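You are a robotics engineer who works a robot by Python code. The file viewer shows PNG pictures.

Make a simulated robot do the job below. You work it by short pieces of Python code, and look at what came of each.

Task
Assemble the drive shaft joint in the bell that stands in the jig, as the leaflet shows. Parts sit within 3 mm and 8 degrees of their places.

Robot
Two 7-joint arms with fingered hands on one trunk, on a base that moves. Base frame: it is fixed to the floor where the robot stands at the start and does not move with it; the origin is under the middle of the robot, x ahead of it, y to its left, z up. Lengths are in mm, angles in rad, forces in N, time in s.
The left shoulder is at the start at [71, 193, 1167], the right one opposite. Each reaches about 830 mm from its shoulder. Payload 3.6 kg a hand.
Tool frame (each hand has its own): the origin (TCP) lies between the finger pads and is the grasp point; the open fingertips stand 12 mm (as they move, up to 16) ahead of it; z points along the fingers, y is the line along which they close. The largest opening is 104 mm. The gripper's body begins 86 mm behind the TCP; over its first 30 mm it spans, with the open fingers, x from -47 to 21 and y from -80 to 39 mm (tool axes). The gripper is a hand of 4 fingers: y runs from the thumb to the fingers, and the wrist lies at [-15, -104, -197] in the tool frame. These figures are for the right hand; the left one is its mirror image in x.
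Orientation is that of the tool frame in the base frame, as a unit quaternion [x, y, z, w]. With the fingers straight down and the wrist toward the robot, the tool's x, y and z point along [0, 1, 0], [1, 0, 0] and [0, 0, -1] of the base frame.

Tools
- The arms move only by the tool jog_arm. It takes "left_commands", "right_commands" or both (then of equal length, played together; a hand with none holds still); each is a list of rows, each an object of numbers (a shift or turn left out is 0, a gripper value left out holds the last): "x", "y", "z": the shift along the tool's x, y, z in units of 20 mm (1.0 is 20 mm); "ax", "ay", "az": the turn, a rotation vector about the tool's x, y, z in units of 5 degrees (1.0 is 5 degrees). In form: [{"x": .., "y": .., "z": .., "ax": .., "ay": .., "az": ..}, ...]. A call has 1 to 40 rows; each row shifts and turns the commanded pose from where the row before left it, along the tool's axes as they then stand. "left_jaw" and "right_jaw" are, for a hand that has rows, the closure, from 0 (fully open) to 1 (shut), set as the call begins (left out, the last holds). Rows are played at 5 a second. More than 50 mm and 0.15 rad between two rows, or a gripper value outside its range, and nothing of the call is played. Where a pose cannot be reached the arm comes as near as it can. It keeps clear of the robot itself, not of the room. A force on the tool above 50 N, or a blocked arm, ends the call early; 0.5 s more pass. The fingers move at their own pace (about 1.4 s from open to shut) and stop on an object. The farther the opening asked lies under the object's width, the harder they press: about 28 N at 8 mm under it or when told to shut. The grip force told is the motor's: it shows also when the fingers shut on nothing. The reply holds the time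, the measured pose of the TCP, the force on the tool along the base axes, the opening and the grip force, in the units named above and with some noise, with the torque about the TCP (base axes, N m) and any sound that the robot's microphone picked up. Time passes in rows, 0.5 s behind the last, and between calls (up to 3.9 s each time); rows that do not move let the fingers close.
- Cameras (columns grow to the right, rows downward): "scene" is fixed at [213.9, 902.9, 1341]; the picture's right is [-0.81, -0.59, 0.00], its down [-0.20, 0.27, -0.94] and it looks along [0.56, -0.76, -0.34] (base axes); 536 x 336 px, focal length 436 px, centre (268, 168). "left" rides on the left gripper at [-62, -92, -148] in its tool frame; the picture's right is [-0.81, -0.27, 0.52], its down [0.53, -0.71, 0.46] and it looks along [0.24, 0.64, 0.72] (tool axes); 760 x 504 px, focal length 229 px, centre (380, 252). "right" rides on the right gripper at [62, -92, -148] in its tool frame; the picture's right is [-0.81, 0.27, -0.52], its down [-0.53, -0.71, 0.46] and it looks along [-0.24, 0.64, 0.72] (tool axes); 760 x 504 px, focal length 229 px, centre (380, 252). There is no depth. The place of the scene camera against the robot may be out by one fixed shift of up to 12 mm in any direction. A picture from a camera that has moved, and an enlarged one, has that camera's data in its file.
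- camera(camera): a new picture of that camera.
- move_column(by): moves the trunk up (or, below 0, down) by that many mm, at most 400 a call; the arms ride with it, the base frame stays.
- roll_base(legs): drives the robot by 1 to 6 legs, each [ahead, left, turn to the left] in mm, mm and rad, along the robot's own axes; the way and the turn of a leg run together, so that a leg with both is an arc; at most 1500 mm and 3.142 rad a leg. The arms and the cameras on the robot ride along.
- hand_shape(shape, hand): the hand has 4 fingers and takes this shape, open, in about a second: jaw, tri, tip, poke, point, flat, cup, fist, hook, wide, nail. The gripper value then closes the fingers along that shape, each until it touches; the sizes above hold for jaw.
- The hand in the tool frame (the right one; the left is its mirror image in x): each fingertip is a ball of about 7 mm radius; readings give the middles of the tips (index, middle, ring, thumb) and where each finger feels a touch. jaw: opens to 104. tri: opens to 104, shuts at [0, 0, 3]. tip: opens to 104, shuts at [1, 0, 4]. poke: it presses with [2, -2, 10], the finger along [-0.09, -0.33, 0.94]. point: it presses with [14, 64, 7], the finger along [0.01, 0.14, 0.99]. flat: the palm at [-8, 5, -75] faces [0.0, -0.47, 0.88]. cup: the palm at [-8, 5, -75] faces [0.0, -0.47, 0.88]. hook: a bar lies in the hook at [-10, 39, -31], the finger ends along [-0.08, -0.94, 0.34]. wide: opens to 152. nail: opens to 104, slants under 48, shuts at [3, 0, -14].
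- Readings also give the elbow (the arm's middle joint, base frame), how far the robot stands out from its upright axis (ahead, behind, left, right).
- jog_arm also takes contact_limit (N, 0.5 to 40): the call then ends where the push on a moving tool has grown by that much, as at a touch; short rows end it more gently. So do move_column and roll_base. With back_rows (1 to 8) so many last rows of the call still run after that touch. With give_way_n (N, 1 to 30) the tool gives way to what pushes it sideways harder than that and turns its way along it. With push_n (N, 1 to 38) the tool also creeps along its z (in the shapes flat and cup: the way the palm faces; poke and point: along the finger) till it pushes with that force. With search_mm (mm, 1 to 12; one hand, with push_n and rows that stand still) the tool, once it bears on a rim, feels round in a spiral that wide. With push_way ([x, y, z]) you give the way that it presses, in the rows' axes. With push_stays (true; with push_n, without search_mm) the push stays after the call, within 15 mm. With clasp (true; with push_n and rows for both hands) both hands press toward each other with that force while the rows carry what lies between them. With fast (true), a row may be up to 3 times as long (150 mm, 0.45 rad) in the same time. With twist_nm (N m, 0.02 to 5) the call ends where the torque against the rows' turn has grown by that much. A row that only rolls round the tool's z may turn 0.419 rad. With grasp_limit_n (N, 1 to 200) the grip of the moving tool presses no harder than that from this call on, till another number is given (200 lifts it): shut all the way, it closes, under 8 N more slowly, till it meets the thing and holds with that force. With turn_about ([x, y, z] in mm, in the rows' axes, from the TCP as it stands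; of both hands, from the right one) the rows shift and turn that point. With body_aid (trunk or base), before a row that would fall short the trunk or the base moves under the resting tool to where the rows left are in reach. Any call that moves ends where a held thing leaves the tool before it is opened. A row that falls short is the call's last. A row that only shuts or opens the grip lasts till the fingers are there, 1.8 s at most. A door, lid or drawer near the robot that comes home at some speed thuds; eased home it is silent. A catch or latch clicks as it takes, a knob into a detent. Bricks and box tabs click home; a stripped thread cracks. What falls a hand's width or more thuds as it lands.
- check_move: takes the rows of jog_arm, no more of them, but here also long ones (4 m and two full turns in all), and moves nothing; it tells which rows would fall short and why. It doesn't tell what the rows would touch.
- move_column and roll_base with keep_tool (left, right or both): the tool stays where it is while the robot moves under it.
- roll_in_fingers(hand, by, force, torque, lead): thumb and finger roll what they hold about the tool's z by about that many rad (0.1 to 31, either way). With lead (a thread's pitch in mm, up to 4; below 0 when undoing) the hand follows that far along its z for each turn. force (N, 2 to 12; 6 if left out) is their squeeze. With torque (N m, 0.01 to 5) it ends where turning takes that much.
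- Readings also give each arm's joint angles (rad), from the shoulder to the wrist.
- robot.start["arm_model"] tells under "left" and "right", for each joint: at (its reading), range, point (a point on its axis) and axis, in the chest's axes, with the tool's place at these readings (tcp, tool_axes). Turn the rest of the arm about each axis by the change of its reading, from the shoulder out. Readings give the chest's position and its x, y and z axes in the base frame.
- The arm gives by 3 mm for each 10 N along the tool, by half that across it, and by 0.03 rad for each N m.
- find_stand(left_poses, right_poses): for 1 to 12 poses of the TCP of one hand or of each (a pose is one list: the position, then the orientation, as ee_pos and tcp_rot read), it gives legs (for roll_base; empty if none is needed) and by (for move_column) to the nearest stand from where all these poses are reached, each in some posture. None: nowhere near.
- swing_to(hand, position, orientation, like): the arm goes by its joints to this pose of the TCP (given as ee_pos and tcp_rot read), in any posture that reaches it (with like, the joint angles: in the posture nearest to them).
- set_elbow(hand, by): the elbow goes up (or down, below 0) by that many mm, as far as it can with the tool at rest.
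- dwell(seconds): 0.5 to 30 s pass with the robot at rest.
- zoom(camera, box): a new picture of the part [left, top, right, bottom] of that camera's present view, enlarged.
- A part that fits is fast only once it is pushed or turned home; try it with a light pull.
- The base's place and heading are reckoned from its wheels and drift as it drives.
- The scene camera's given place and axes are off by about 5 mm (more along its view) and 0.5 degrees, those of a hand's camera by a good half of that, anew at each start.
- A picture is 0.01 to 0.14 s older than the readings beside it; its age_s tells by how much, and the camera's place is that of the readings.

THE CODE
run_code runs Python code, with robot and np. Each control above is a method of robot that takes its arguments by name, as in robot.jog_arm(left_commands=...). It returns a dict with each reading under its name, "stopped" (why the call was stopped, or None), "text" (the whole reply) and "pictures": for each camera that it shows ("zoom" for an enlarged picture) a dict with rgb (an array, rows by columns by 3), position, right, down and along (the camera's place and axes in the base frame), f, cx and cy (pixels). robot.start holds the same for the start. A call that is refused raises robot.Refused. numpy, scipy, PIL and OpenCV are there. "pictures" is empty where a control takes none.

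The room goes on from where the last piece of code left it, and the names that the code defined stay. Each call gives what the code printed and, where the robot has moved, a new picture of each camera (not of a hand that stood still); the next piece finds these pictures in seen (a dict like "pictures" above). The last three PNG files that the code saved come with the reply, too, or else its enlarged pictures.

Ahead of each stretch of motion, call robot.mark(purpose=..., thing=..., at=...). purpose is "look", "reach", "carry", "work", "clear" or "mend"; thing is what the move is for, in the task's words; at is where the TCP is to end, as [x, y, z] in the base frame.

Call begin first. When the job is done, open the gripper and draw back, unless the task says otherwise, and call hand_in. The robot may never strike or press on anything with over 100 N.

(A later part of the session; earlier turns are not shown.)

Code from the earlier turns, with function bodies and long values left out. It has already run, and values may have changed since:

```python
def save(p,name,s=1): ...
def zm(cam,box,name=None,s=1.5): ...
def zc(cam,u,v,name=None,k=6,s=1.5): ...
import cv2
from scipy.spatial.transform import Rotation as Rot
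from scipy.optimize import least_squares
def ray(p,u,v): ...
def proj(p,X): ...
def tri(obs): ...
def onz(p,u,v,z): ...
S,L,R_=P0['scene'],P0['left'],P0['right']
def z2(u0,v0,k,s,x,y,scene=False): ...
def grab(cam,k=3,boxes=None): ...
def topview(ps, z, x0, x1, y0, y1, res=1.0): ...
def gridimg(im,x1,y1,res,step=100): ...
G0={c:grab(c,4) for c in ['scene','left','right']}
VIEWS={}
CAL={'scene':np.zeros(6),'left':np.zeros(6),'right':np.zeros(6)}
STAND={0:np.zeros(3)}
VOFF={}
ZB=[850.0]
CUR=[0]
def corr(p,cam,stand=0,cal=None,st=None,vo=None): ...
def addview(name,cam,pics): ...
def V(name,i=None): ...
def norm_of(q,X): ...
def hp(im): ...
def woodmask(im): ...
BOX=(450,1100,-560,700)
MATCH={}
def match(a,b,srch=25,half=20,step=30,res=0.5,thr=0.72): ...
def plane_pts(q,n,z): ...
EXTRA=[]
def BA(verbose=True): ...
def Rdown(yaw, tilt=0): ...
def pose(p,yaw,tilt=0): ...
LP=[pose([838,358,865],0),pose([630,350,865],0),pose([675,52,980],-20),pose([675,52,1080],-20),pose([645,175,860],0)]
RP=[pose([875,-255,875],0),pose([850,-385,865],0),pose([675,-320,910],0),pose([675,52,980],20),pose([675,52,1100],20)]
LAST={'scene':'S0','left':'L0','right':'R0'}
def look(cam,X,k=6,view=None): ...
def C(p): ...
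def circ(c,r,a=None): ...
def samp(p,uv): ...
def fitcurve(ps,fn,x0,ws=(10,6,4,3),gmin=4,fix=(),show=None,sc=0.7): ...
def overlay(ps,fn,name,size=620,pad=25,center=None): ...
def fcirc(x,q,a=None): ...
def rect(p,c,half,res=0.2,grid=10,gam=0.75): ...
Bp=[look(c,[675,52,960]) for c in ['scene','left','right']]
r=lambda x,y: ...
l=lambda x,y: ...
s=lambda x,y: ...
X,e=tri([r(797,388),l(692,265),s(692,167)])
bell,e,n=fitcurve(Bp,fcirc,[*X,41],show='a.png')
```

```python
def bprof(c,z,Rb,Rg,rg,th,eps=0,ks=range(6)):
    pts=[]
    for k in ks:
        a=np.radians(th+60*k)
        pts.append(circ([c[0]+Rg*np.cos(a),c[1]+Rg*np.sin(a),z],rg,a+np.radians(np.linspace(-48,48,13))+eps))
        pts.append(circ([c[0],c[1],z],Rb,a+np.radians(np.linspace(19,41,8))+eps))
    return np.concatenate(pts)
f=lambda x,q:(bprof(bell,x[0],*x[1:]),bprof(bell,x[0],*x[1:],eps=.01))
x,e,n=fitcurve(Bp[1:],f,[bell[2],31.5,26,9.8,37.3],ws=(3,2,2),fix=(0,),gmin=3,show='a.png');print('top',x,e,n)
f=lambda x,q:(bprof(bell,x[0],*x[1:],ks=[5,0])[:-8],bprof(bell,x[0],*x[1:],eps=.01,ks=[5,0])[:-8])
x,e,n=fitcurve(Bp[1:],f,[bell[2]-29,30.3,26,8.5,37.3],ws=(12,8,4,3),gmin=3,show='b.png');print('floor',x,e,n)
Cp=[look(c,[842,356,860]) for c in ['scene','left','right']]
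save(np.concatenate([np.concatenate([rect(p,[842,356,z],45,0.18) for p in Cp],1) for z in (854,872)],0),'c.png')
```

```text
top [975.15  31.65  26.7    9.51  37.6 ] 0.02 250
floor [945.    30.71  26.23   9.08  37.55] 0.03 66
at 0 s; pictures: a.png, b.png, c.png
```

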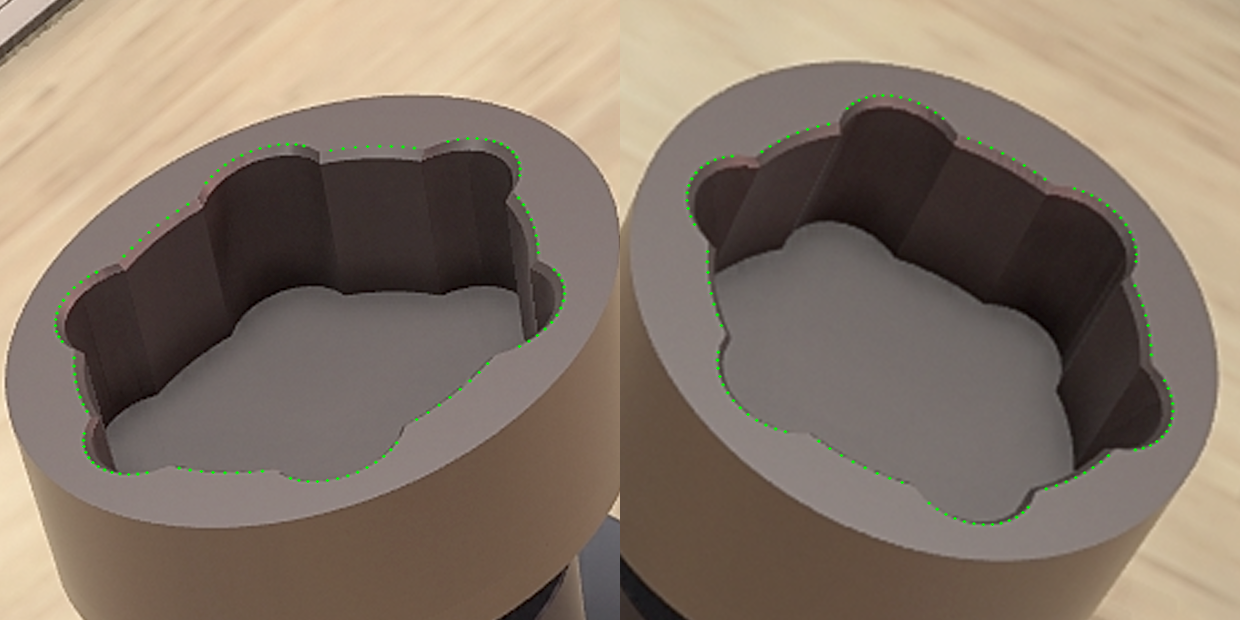

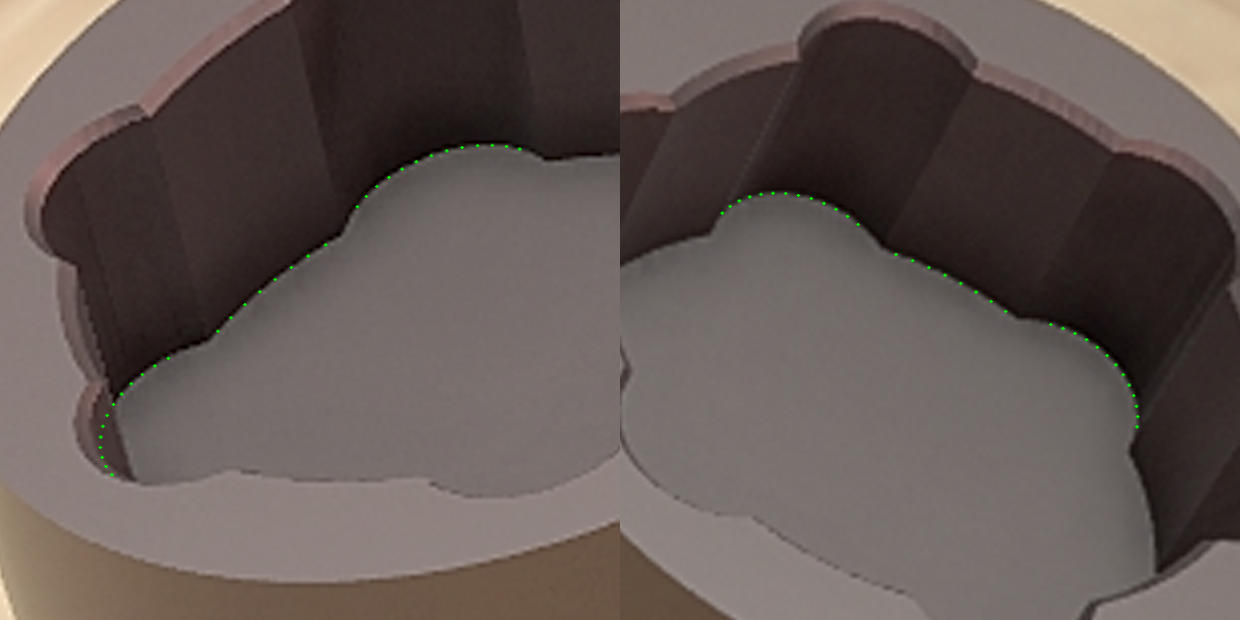

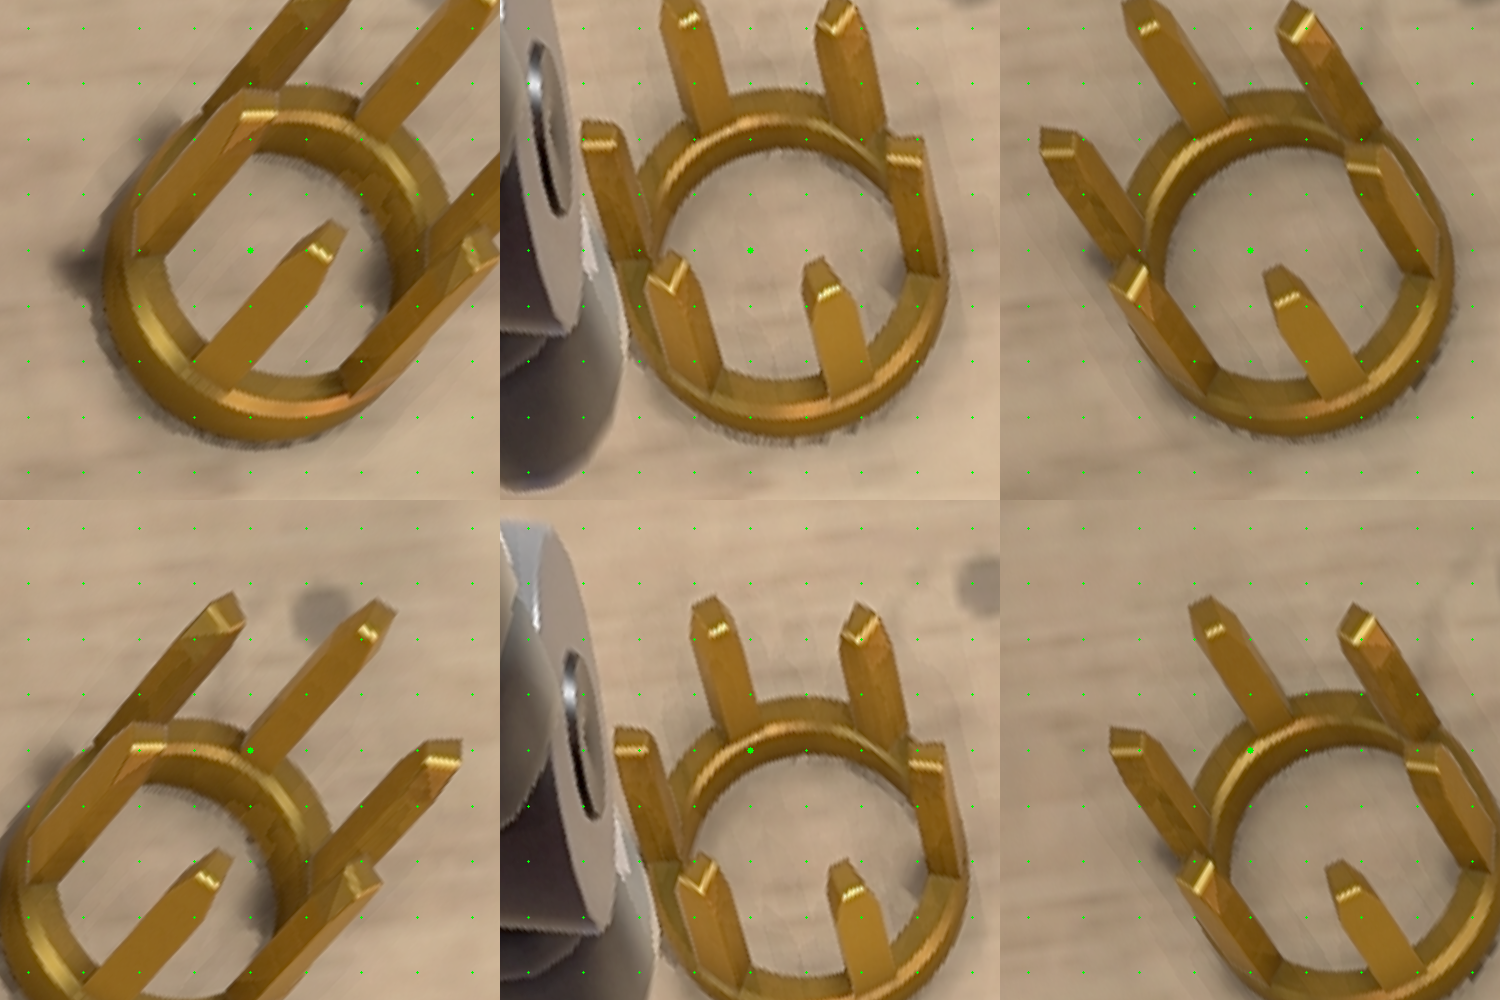

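```python
def rpix(p,c,half,res,x,y):
    X=np.array([c[0]+half-y*res,c[1]+half-x*res,c[2]]);q=C(p);return (q,*proj(q,X))
pts=[[(225,608),(380,615),(444,752),(362,876),(215,866),(150,735)],[(712,613),(862,618),(927,755),(845,876),(700,872),(632,740)],[(1207,614),(1358,620),(1425,756),(1343,878),(1196,872),(1128,740)]]
T=np.array([tri([rpix(Cp[i],[842,356,872],45,.18,pts[i][k][0]-500*i,pts[i][k][1]-500) for i in range(3)])[0] for k in range(6)])
c=T.mean(0);print(T,c,np.linalg.norm((T-c)[:,:2],axis=1),np.degrees(np.arctan2((T-c)[:,1],(T-c)[:,0]))%60)
def facing(c,q,half=70,off=0,n=50):
    a0=np.arctan2(q['position'][1]-c[1],q['position'][0]-c[0])+np.radians(off);return a0+np.radians(np.linspace(-half,half,n))
def cage_ring(x,q,eps=0):
    cx,cy,z0,h,Ro,Ri=x[:6];c=[cx,cy]
    return np.concatenate([circ([cx,cy,z0],Ro,facing(c,q)+eps),circ([cx,cy,z0+h],Ro,facing(c,q,70,180)+eps),circ([cx,cy,z0],Ri,facing(c,q,50,180)+eps),circ([cx,cy,z0+h],Ri,facing(c,q,50)+eps)])
x,e,n=fitcurve(Cp,lambda x,q:(cage_ring(x,q),cage_ring(x,q,.01)),[c[0],c[1],ZB[0],4,29.5,23],ws=(5,3,2),gmin=10,show='a.png');print(x,e,n)
Rp=[look(c,[882,-258,870]) for c in ['scene','left']]
hub,e,n=fitcurve(Rp,fcirc,[885,-262,888,15],ws=(20,14,10,6,3),show='b.png');print(hub,e,n)
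save(np.concatenate([np.concatenate([rect(p,[885,-260,z],45,0.18) for p in Rp],1) for z in (850.3,870,888)],0),'c.png')
```

```text
[[864.88 362.53 873.71]
 [863.22 335.27 874.22]
 [839.03 323.53 873.94]
 [817.03 338.17 874.02]
 [818.41 364.53 873.83]
 [841.63 376.51 874.18]] [840.7  350.09 873.98] [27.19 26.96 26.61 26.5  26.56 26.43] [27.23 26.65 26.41 26.73 27.07 27.98]
[840.2  350.26 850.73   5.17  29.21  23.27] 0.23 494
[ 876.28 -256.86  889.68   13.1 ] 0.72 230
at 0 s; pictures: a.png, b.png, c.png
```

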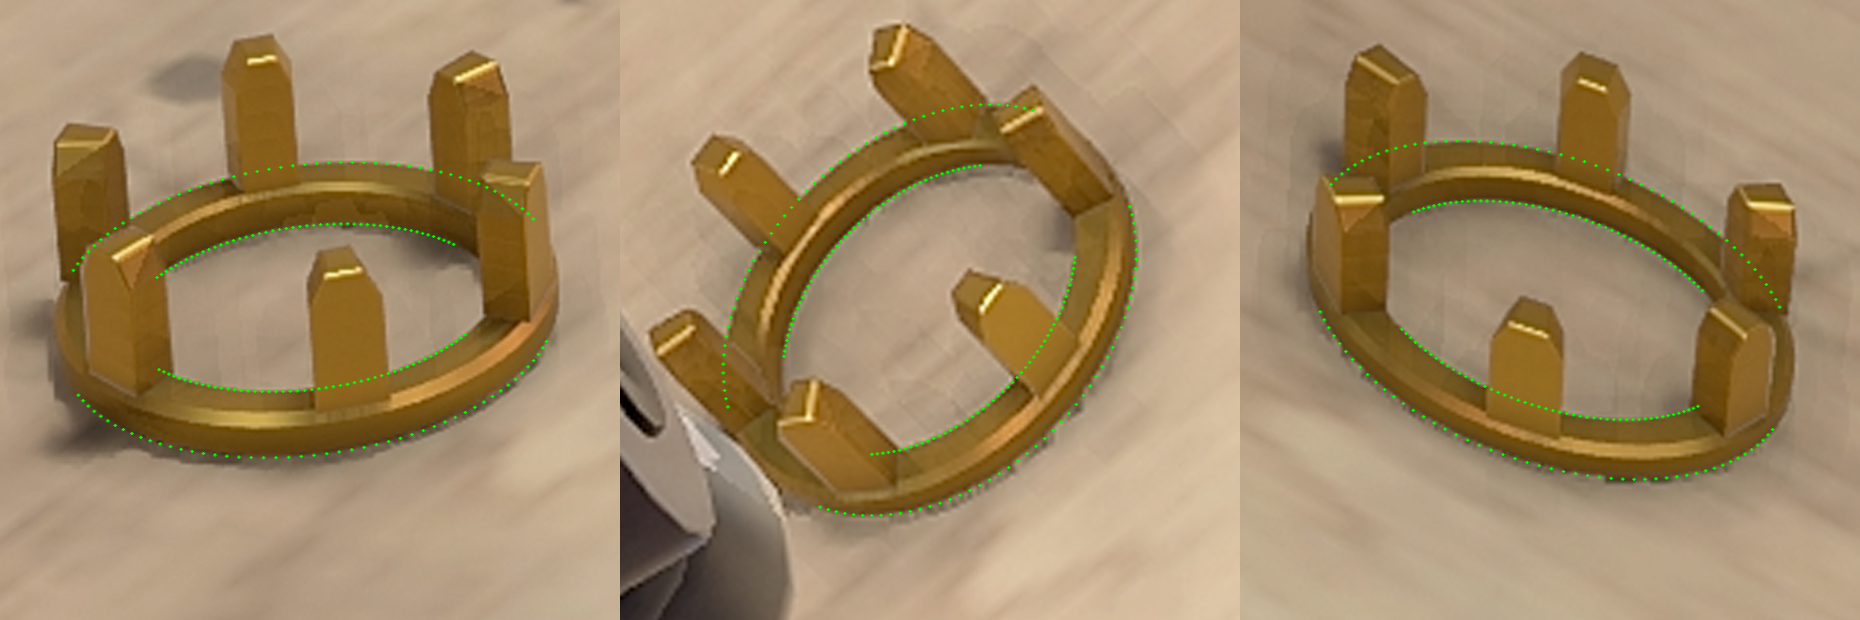

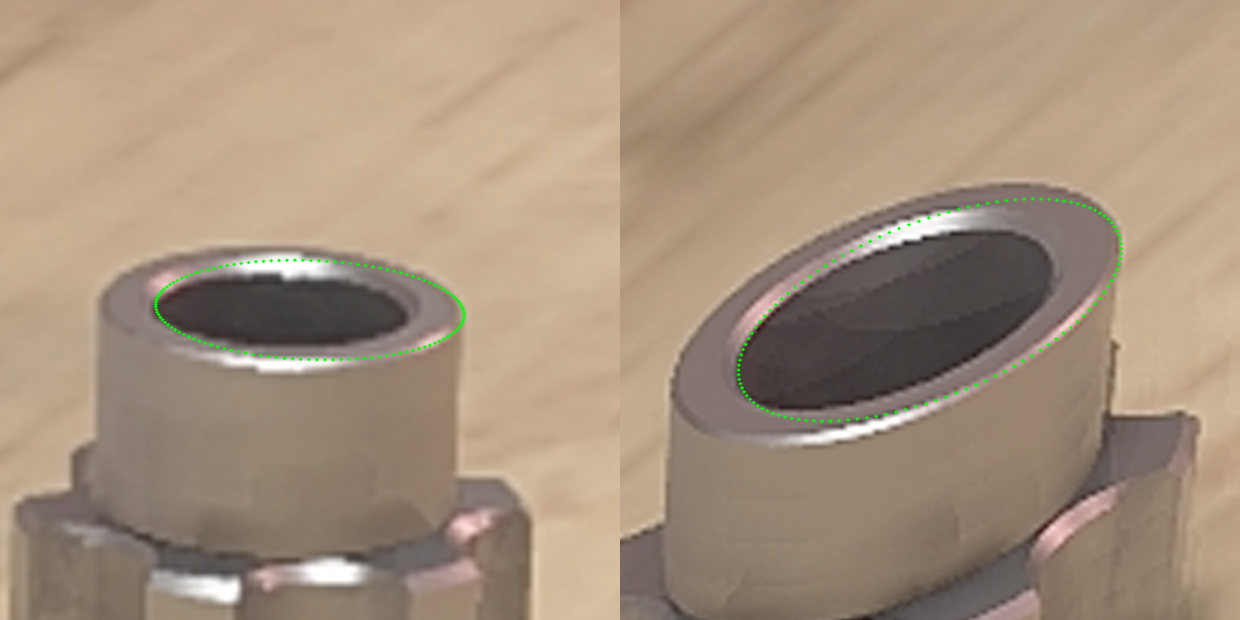

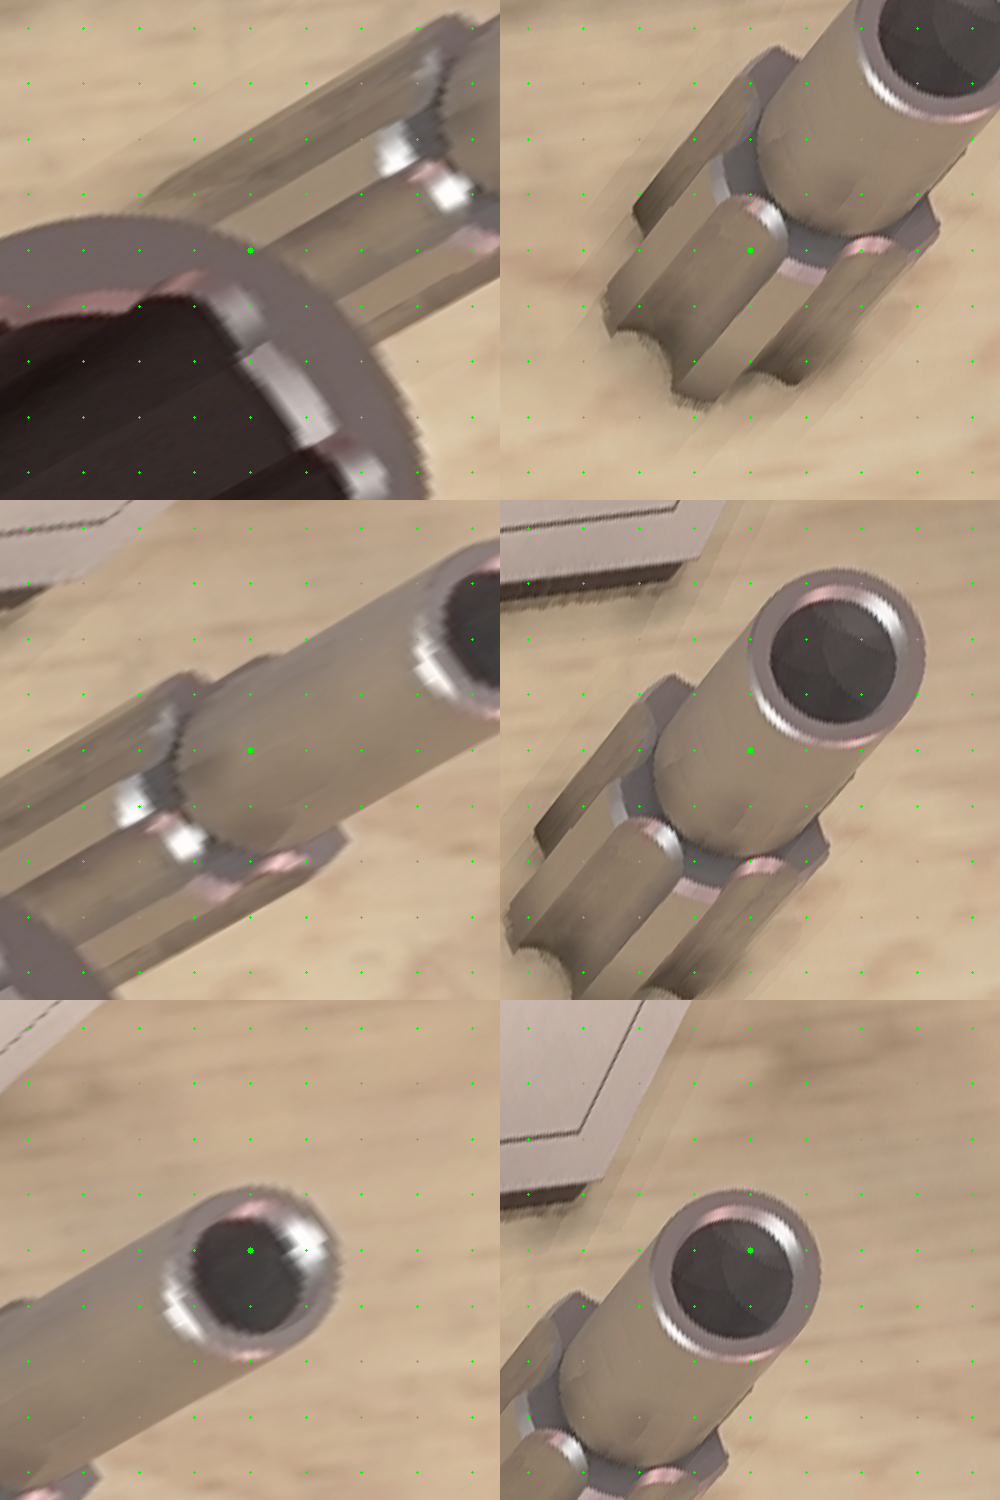

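```python
hub,e,n=fitcurve(Rp,fcirc,[879.3,-256,889.8,15.3],ws=(3,3,2));print('hub',hub,e,n)
def fsph(x,q,a=None):
    c=np.array(x[:3]);d=c-q['position'];D=np.linalg.norm(d);d/=D;u=np.cross(d,[0,0,1.]);u/=np.linalg.norm(u);v=np.cross(u,d)
    a=np.linspace(0,2*np.pi,60,endpoint=False) if a is None else a;r=x[3]/np.sqrt(1-(x[3]/D)**2)
    g=lambda a:c+r*(np.cos(a)[:,None]*u+np.sin(a)[:,None]*v)
    return g(a),g(a+.01)
Tp=[look(c,[632,338,865],5) for c in ['scene','left','right']]
qS=C(dict(S,view='S0'))
balls=[]
for (x_,y_) in [(490,245),(744,324),(1011,407),(336,392),(598,479),(874,571)]:
    X=onz(qS,*z2(268,288,5,2.5,x_,y_,True),865)
    b,e,n=fitcurve(Tp,fsph,[*X,8],ws=(6,4,3,2));print(b,e,n);balls.append(b)
balls=np.array(balls)
overlay(Tp,lambda q:[fsph(b,q)[0] for b in balls],'a.png')
Np=[look(c,[646,174,853]) for c in ['scene','left','right']]
ring,e,n=fitcurve(Np,lambda x,q:(cage_ring(x,q),cage_ring(x,q,.01)),[645,173,ZB[0],4,29.5,24.5],ws=(8,5,3,2),gmin=10,show='b.png');print('ring',ring,e,n)
Dp=[look(c,[998,478,853],5) for c in ['scene','right']]
band,e,n=fitcurve(Dp,lambda x,q:(cage_ring(x,q),cage_ring(x,q,.01)),[998,476,ZB[0],8,49,47],ws=(10,6,4,3,2),gmin=6,show='c.png');print('band',band,e,n)
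```

```text
hub [ 878.44 -255.35  890.25   15.04] 0.27 221
[678.6  320.63 862.4    9.14] 0.67 170
[633.87 314.78 862.12   9.3 ] 0.51 163
[589.54 308.44 863.75   8.54] 0.22 170
[672.72 364.65 863.51   8.7 ] 0.22 155
[628.13 358.77 863.68   8.62] 0.23 167
[583.15 353.14 865.19   7.91] 0.46 177
ring [645.64 172.56 850.87   3.97  29.72  24.94] 0.23 595
band [1000.15  470.56  850.04    7.91   46.98   46.57] 0.24 393
at 0 s; pictures: a.png, b.png, c.png
```

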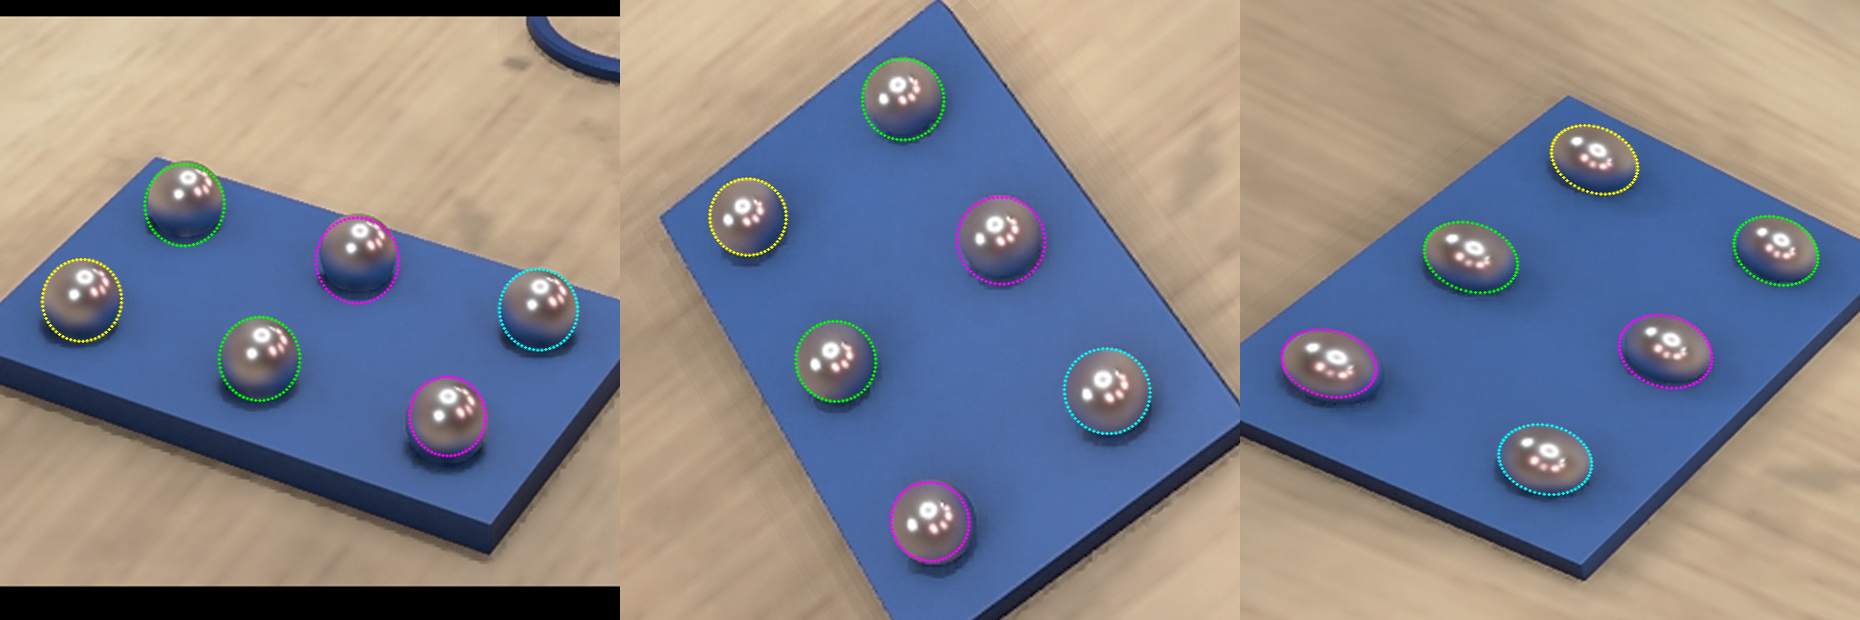

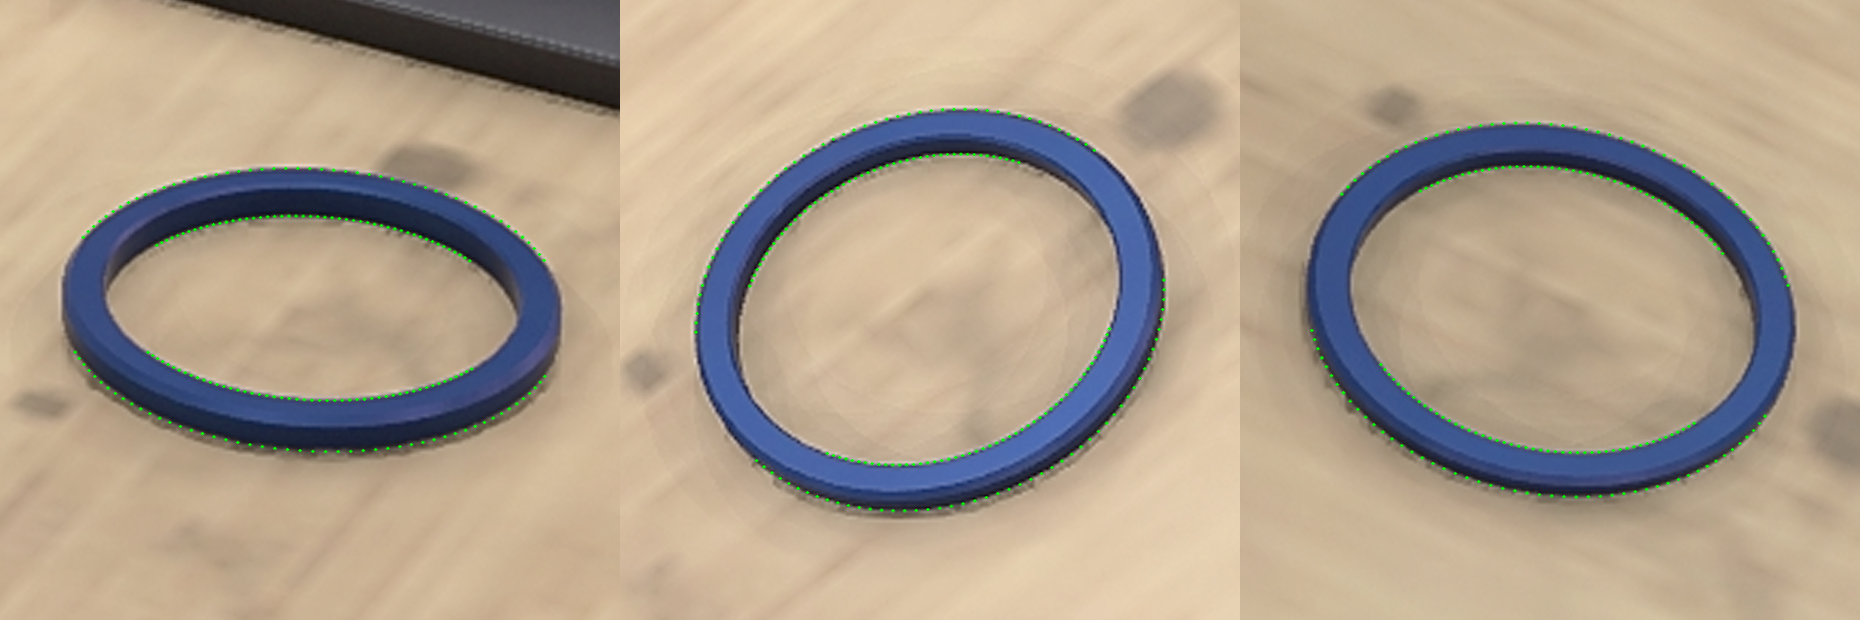

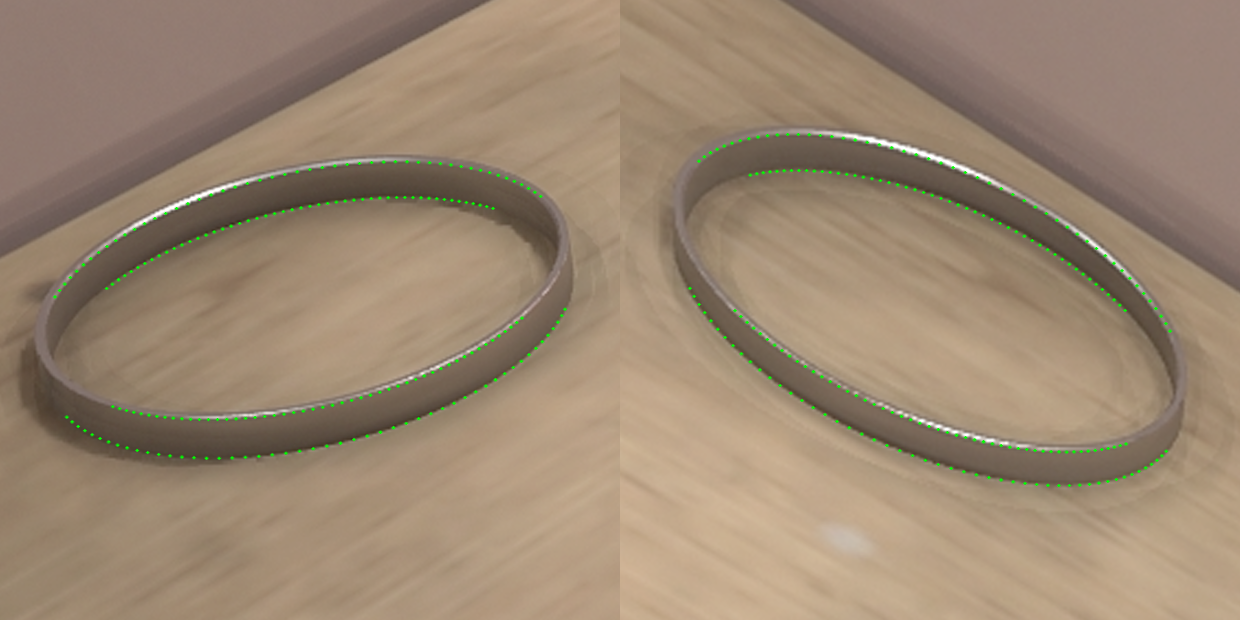

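```python
Op=[look(c,[680,-320,885],4) for c in ['scene','left']]
qL=C(dict(L,view='L0'));qR=C(dict(R_,view='R0'))
X,e=tri([(qS,*z2(360,178,5,2.5,994,216,True)),(qL,*z2(670,75,5,2,1088,364))]);print('boot top',X,e)
bt,e,n=fitcurve(Op,lambda x,q:fcirc(x,q,facing(x,q,80,180)),[*X,16],ws=(4,3,2));print(bt,e,n)
bb,e,n=fitcurve(Op,lambda x,q:fcirc(x,q,facing(x,q,85)),[X[0],X[1],ZB[0],47],ws=(10,6,4,3,2),fix=(2,));print(bb,e,n)
overlay(Op,lambda q:[circ(bt,bt[3]),circ(bb,bb[3])],'a.png',800)
X,e=tri([(qS,*z2(360,178,5,2.5,437,188,True)),(qL,*z2(670,75,5,2,395,240))]);print('plug top',X,e)
Gp=[look(c,X,6) for c in ['scene','left']]
overlay(Gp,lambda q:[circ(X,8.5),circ([X[0],X[1],X[2]-13],17),circ([X[0],X[1],ZB[0]],11)],'b.png',700,10)
for z in (0,60): print('feet',z,onz(qL,630,460,z),onz(qL,697,440,z),onz(qR,145,463,z),onz(qR,203,479,z))
save(np.concatenate([zm('right',[0,250,380,504])['rgb'],zm('left',[380,250,760,504])['rgb']],1),'c.png')
for yaw in (-90,-60,-45,-30,0,30,60,97):
    print(yaw,robot.find_stand(left_poses=[pose([1000,470,858],yaw)])['text'].replace('\n',' '),'|',robot.find_stand(left_poses=[pose([1000,470,858],yaw),pose([679,51,975],-30),pose([679,51,1070],-30)])['text'].replace('\n',' '))
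```

```text
boot top [ 677.19 -330.76  918.31] [0.27, 0.27]
[ 677.55 -331.01  917.96   15.87] 0.05 100
[ 677.4  -330.66  850.34   48.32] 0.24 100
plug top [ 856.69 -391.51  874.24] [0.25, 0.25]
feet 0 [85.57 95.48  0.  ] [  87.17 -109.16    0.  ] [ 85.19 100.25   0.  ] [  86.45 -108.78    0.  ]
feet 60 [ 96.2  100.96  60.  ] [ 97.73 -94.65  60.  ] [95.68 96.77 60.  ] [  96.89 -103.25   60.  ]
-90 legs: [[375.0, 300.0, 0.0], [0.0, 0.0, -0.262]] by: -100.0 | legs: [[375.0, 300.0, 0.0], [0.0, 0.0, -0.524]] by: 0.0
-60 legs: [[375.0, 300.0, 0.0], [0.0, 0.0, -0.262]] by: -100.0 | legs: [[375.0, 300.0, 0.0], [0.0, 0.0, -0.524]] by: 0.0
-45 legs: [[375.0, 300.0, 0.0]] by: -100.0 | legs: [[375.0, 225.0, 0.0], [0.0, 0.0, -0.262]] by: 0.0
-30 legs: [[375.0, 225.0, 0.0]] by: -100.0 | legs: [[375.0, 225.0, 0.0], [0.0, 0.0, -0.262]] by: 0.0
0 legs: [[375.0, 150.0, 0.0]] by: 0.0 | legs: [[375.0, 150.0, 0.0]] by: 0.0
30 legs: [[375.0, 150.0, 0.0]] by: 0.0 | legs: [[375.0, 150.0, 0.0]] by: 0.0
60 legs: [[450.0, 0.0, 0.0]] by: 0.0 | legs: [[375.0, 150.0, 0.0]] by: 0.0
97 legs: [[375.0, 75.0, 0.0], [0.0, 0.0, -0.524]] by: -100.0 | legs: [[375.0, 225.0, 0.0], [0.0, 0.0, -0.524]] by: 0.0
at 0 s; pictures: scene, a.png, b.png, c.png
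```

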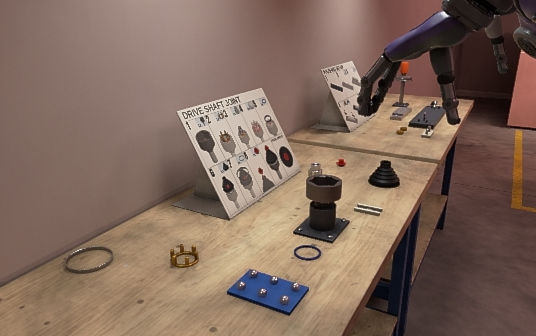

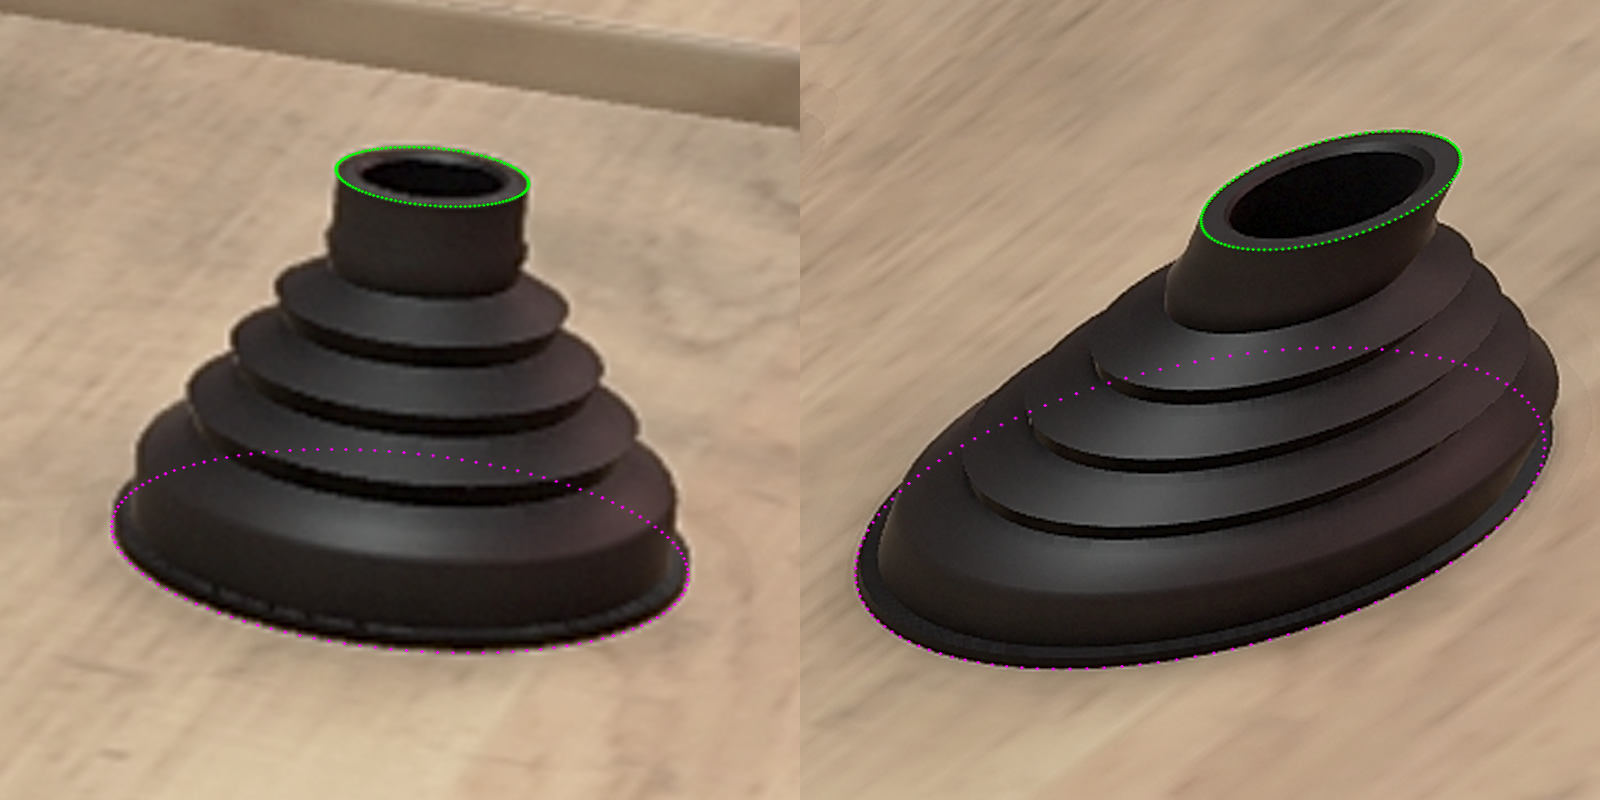

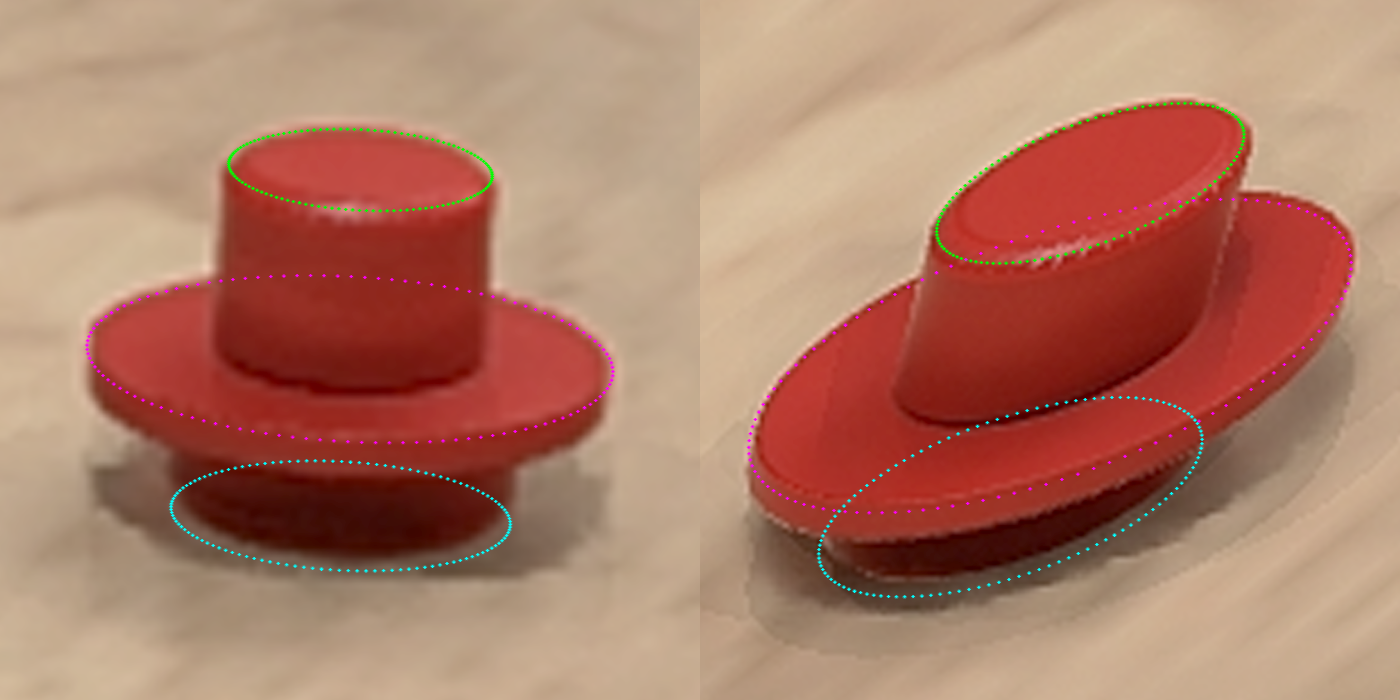

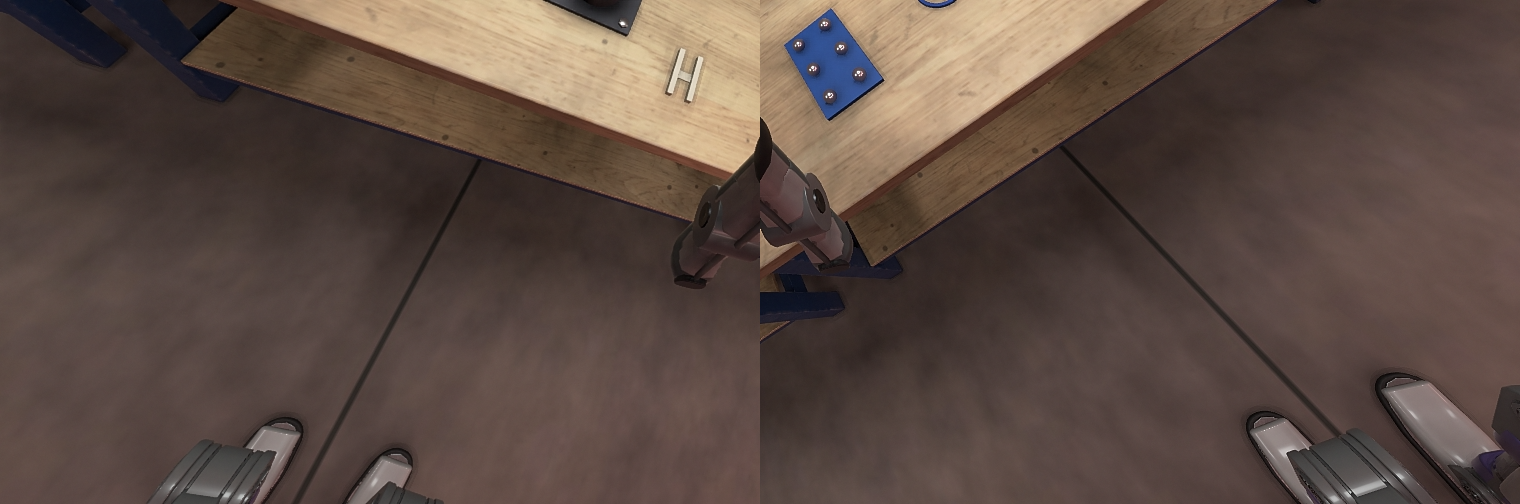

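```python
ST=[robot.start]
def upd(r):
    if 'left_ee_pos' in r or 'right_ee_pos' in r:
        d=dict(ST[0]);d.update(r);ST[0]=d
    return r
def W2R():
    s=STAND[CUR[0]];return Rot.from_euler('z',s[2],degrees=True),np.array([s[0],s[1],0.])
def tcp(h,r=None):
    r=r or ST[0];Rz,t=W2R()
    return Rz.apply(np.array(r[h+'_ee_pos'],float))+t, Rz*Rot.from_quat(r[h+'_tcp_rot'])
def rep(X):
    Rz,t=W2R();return [round(float(v),1) for v in Rz.inv().apply(np.array(X,float)-t)]
def yawof(R):
    M=R.as_matrix();return np.degrees(np.arctan2(M[1,1],M[0,1]))
def brief(r,hs=('left','right')):
    if r.get('stopped'): print('STOPPED:',r['stopped'])
    for h in hs:
        if h+'_ee_pos' not in r: continue
        p,R=tcp(h,r);print(h,'t',r.get('time_s'),p,'yaw %.2f'%yawof(R),'z-axis',np.round(R.as_matrix()[:,2]*57.3,1)[:2],'F',r[h+'_ft_force'],'gap',r[h+'_finger_gap'],'grip',r[h+'_grasp_force'])
        print('   tips',r[h+'_fingertips'],'q',r[h+'_joint angles'],'elbow',r[h+'_elbow'])
    known=('time_s','left_','right_','trunk travel','robot x','stands out','chest ')
    for ln in r['text'].split('\n'):
        if not ln.startswith(known) or 'touch' in ln or 'mean' in ln: print('   |',ln)
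robot.mark(purpose='reach',thing='cage',at=[840,350,868])
r=upd(robot.roll_base(legs=[[250,0,0]]))
CUR[0]=1;STAND[1]=np.zeros(3)
print(r['text'])
```

```text
time_s: 2.2
left_ee_pos: [674.5, 278.6, 1209.3]
left_tcp_rot: [0.708, 0.707, 0.0, 0.0]
left_ft_force: [0.8, 0.4, 1.3]
left_torque: [0.01, 0.0, -0.04]
left_finger_gap: 103.8
left_grasp_force: 0.1
left_shape: jaw
left_fingertips: [[-5.9, 58.1, 3.3], [10.9, 59.0, 4.0], [28.3, 60.4, -0.1], [0.2, -59.8, 1.6]]
left_joint angles: [0.44, 2.011, 0.668, 2.063, 1.831, -1.349, 0.744]
left_elbow: [355.1, 461.4, 1317.0]
right_ee_pos: [670.5, -44.1, 1245.5]
right_tcp_rot: [0.708, 0.706, -0.001, 0.0]
right_ft_force: [0.2, 0.1, -0.4]
right_torque: [-0.01, 0.01, 0.0]
right_finger_gap: 103.5
right_grasp_force: 0.0
right_shape: jaw
right_fingertips: [[5.9, 58.0, 3.8], [-11.3, 59.5, 3.7], [-27.8, 58.9, 0.4], [0.6, -58.7, 2.1]]
right_joint angles: [2.499, 0.463, -1.075, 1.922, -1.618, 2.011, -1.74]
right_elbow: [576.9, -310.7, 1302.8]
trunk travel left (down, up): [-400.0, 136.0]
robot x, y, heading: [250.6, -1.9, -0.006]
stands out: [498.0, 260.0, 544.0, 379.0]
chest position: [306.4, -2.6, 1176.1]
chest axes: [[0.8805, -0.0027, -0.474], [0.003, 1.0, 0.0], [0.474, -0.0014, 0.8805]]
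at 2 s; pictures: scene, right, left
```

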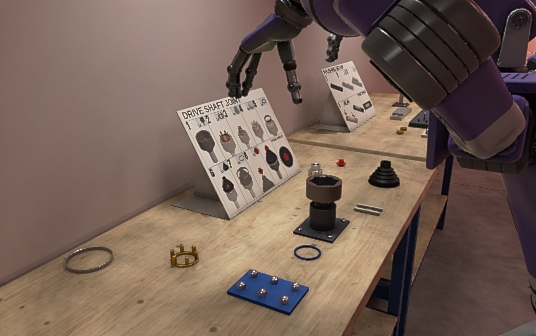

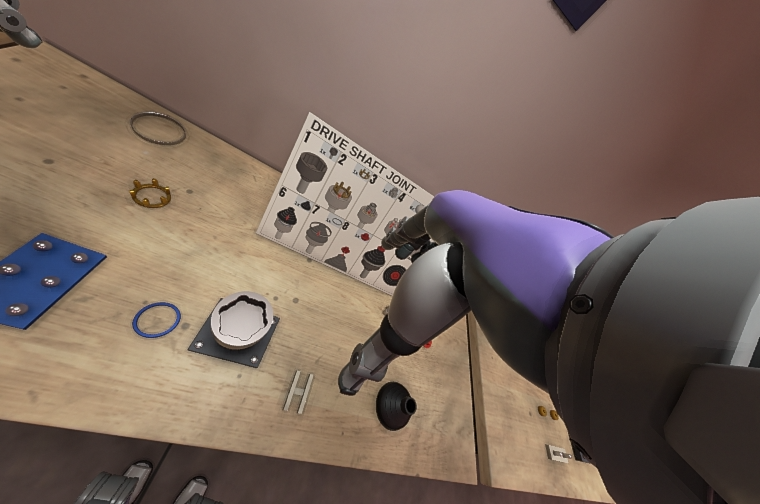

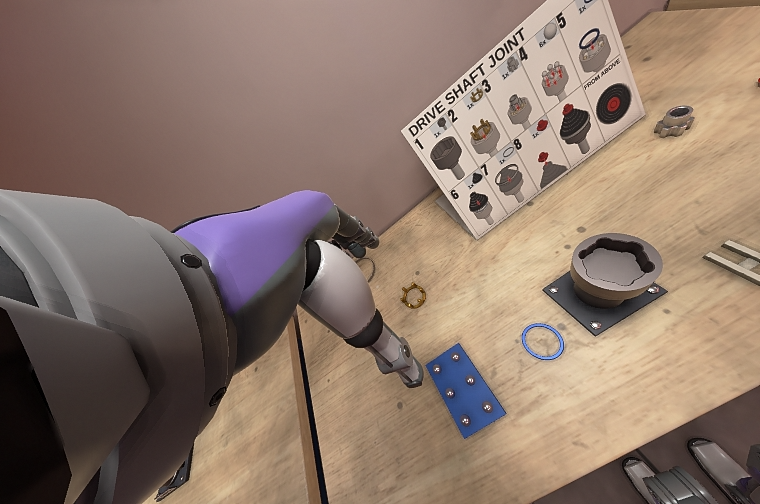

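```python
NV=[0]
def newview(cam,k=3,refs=('S0','L0','R0'),srch=8,step=24,ba=False):
    NV[0]+=1;n=cam[0].upper()+str(NV[0]);addview(n,cam,grab(cam,k));LAST[cam]=n
    print(n,[match(n,b,srch=srch,step=step) for b in refs])
    return n
newview('left',4,srch=15);newview('right',4,srch=15)
BA(2)
def path(p0,R0,wps,v=32,w=0.12,blend=40,acc=12):
    """poses (one a row) through waypoints, corners rounded, smooth speed"""
    P=[np.array(p0,float)]+[np.array(w_[0],float) for w_ in wps];Rs=[R0]
    for w_ in wps: Rs.append(w_[1] if len(w_)>1 and w_[1] is not None else Rs[-1])
    from scipy.spatial.transform import Slerp
    Ls=[max(np.linalg.norm(P[i+1]-P[i]),(Rs[i].inv()*Rs[i+1]).magnitude()*v/w,1e-3) for i in range(len(P)-1)]
    s=np.r_[0,np.cumsum(Ls)];ds=0.25;N=int(np.ceil(s[-1]/ds))+1;ss=np.linspace(0,s[-1],N);ds=ss[1]
    X=np.stack([np.interp(ss,s,np.array(P)[:,k]) for k in range(3)],1)
    Q=Slerp(s,Rot.concatenate(Rs))(ss).as_quat()
    for i in range(1,N):
        if Q[i]@Q[i-1]<0:Q[i]*=-1
    Y=np.c_[X,Q]
    if len(wps)>1 and blend>0:
        cs=np.r_[np.zeros((1,7)),np.cumsum(Y,0)];i=np.arange(N);hw=np.minimum(np.minimum(i,N-1-i),int(blend/ds))
        Y=(cs[i+hw+1]-cs[i-hw])/(2*hw+1)[:,None]
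    n=1
    while True:
        k=np.arange(n);sp=np.minimum(v,np.minimum((k+.7)*acc,(n-k-.4)*acc))
        if sp.sum()>=s[-1]:break
        n+=1
    u=np.cumsum(sp)/sp.sum()*s[-1]
    Y=np.stack([np.interp(u,ss,Y[:,k]) for k in range(7)],1)
    return [(y[:3],Rot.from_quat(y[3:])) for y in Y]
def torows(p0,R0,poses):
    rows=[]
    for p,R in poses:
        t=R0.inv().apply(p-p0)/20;a=np.degrees((R0.inv()*R).as_rotvec())/5
        rows.append(dict(zip(['x','y','z','ax','ay','az'],[round(float(v),4) for v in np.r_[t,a]])));p0,R0=p,R
    return rows
def plan(h,wps,start=None,**k):
    p0,R0=start or tcp(h);return torows(p0,R0,path(p0,R0,wps,**k))
def go(left=None,right=None,lj=None,rj=None,hold=0,pk={},show=True,**kw):
    rows={}
    for h,w_ in (('left',left),('right',right)):
        if w_ is not None: rows[h]=w_ if (len(w_) and isinstance(w_[0],dict)) else plan(h,w_,**pk)
    n=max(len(v) for v in rows.values())+hold
    a={h+'_commands':v+[{'x':0}]*(n-len(v)) for h,v in rows.items()}
    if lj is not None:a['left_jaw']=float(lj)
    if rj is not None:a['right_jaw']=float(rj)
    r=upd(robot.jog_arm(**a,**kw))
    if show: print('rows',n);brief(r,list(rows))
    return r
def chk(h,wps,**k):
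    print(robot.check_move(**{h+'_commands':plan(h,wps,v=150,w=.5,acc=150,blend=0)})['text'])
chk('left',[([840,350,930],Rdown(27)),([840,350,870],None),([840,350,930],None),([730,140,1030],Rdown(12)),([679,51,1020],Rdown(7.6)),([679,51,985],None)])
chk('right',[([700,-230,1080],Rdown(20)),([878,-255,940],Rdown(5)),([878,-255,885],None),([878,-255,930],None),([720,-30,1050],Rdown(30)),([679,51,1030],None),([679,51,985],None)])
```

```text
L1 [249, 281, 326]
R2 [309, 245, 305]
z 855.97 +- 5.09
scene [ 0.2  -0.03  0.07  3.79 -7.35 16.11] +- [0.   0.15 0.05 4.06 2.9  5.77]
left [ 0.02 -0.04  0.03  0.88  1.28 -4.06] +- [0.09 0.08 0.12 1.53 1.49 2.02]
right [-0.07  0.16  0.14 -0.68 -1.86  3.03] +- [0.09 0.08 0.12 1.7  1.5  2.01]
{1: array([-4.21,  2.22,  0.1 ])}
('S0', 'L0') 439 [0.02 0.04]
('S0', 'R0') 456 [0.01 0.04]
('L0', 'R0') 368 [0.01 0.05]
('L1', 'S0') 249 [0.02 0.05]
('L1', 'L0') 281 [0.02 0.06]
('L1', 'R0') 326 [0.02 0.05]
('R2', 'S0') 309 [0.02 0.05]
('R2', 'L0') 245 [0.02 0.06]
('R2', 'R0') 305 [0.02 0.05]
L0 [-0.03  0.04  0.01  0.45  0.18  0.09]
R0 [-0.06  0.   -0.02 -0.23 -0.22  0.15]
L1 [ 0.03 -0.04 -0.01 -0.43 -0.15 -0.13]
R2 [ 0.06  0.01  0.03  0.22  0.17 -0.12]
every row is in reach
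left fingertips at the last pose, as now bent (base frame): [[741.0, 50.0, 982.0], [740.0, 67.0, 981.0], [739.0, 84.0, 985.0], [624.0, 40.0, 983.0]]
every row is in reach
right fingertips at the last pose, as now bent (base frame): [[730.0, 82.0, 982.0], [740.0, 68.0, 981.0], [748.0, 53.0, 985.0], [632.0, 18.0, 983.0]]
at 2 s; pictures: scene, 139_zoom.png, 140_zoom.png, 141_zoom.png
```

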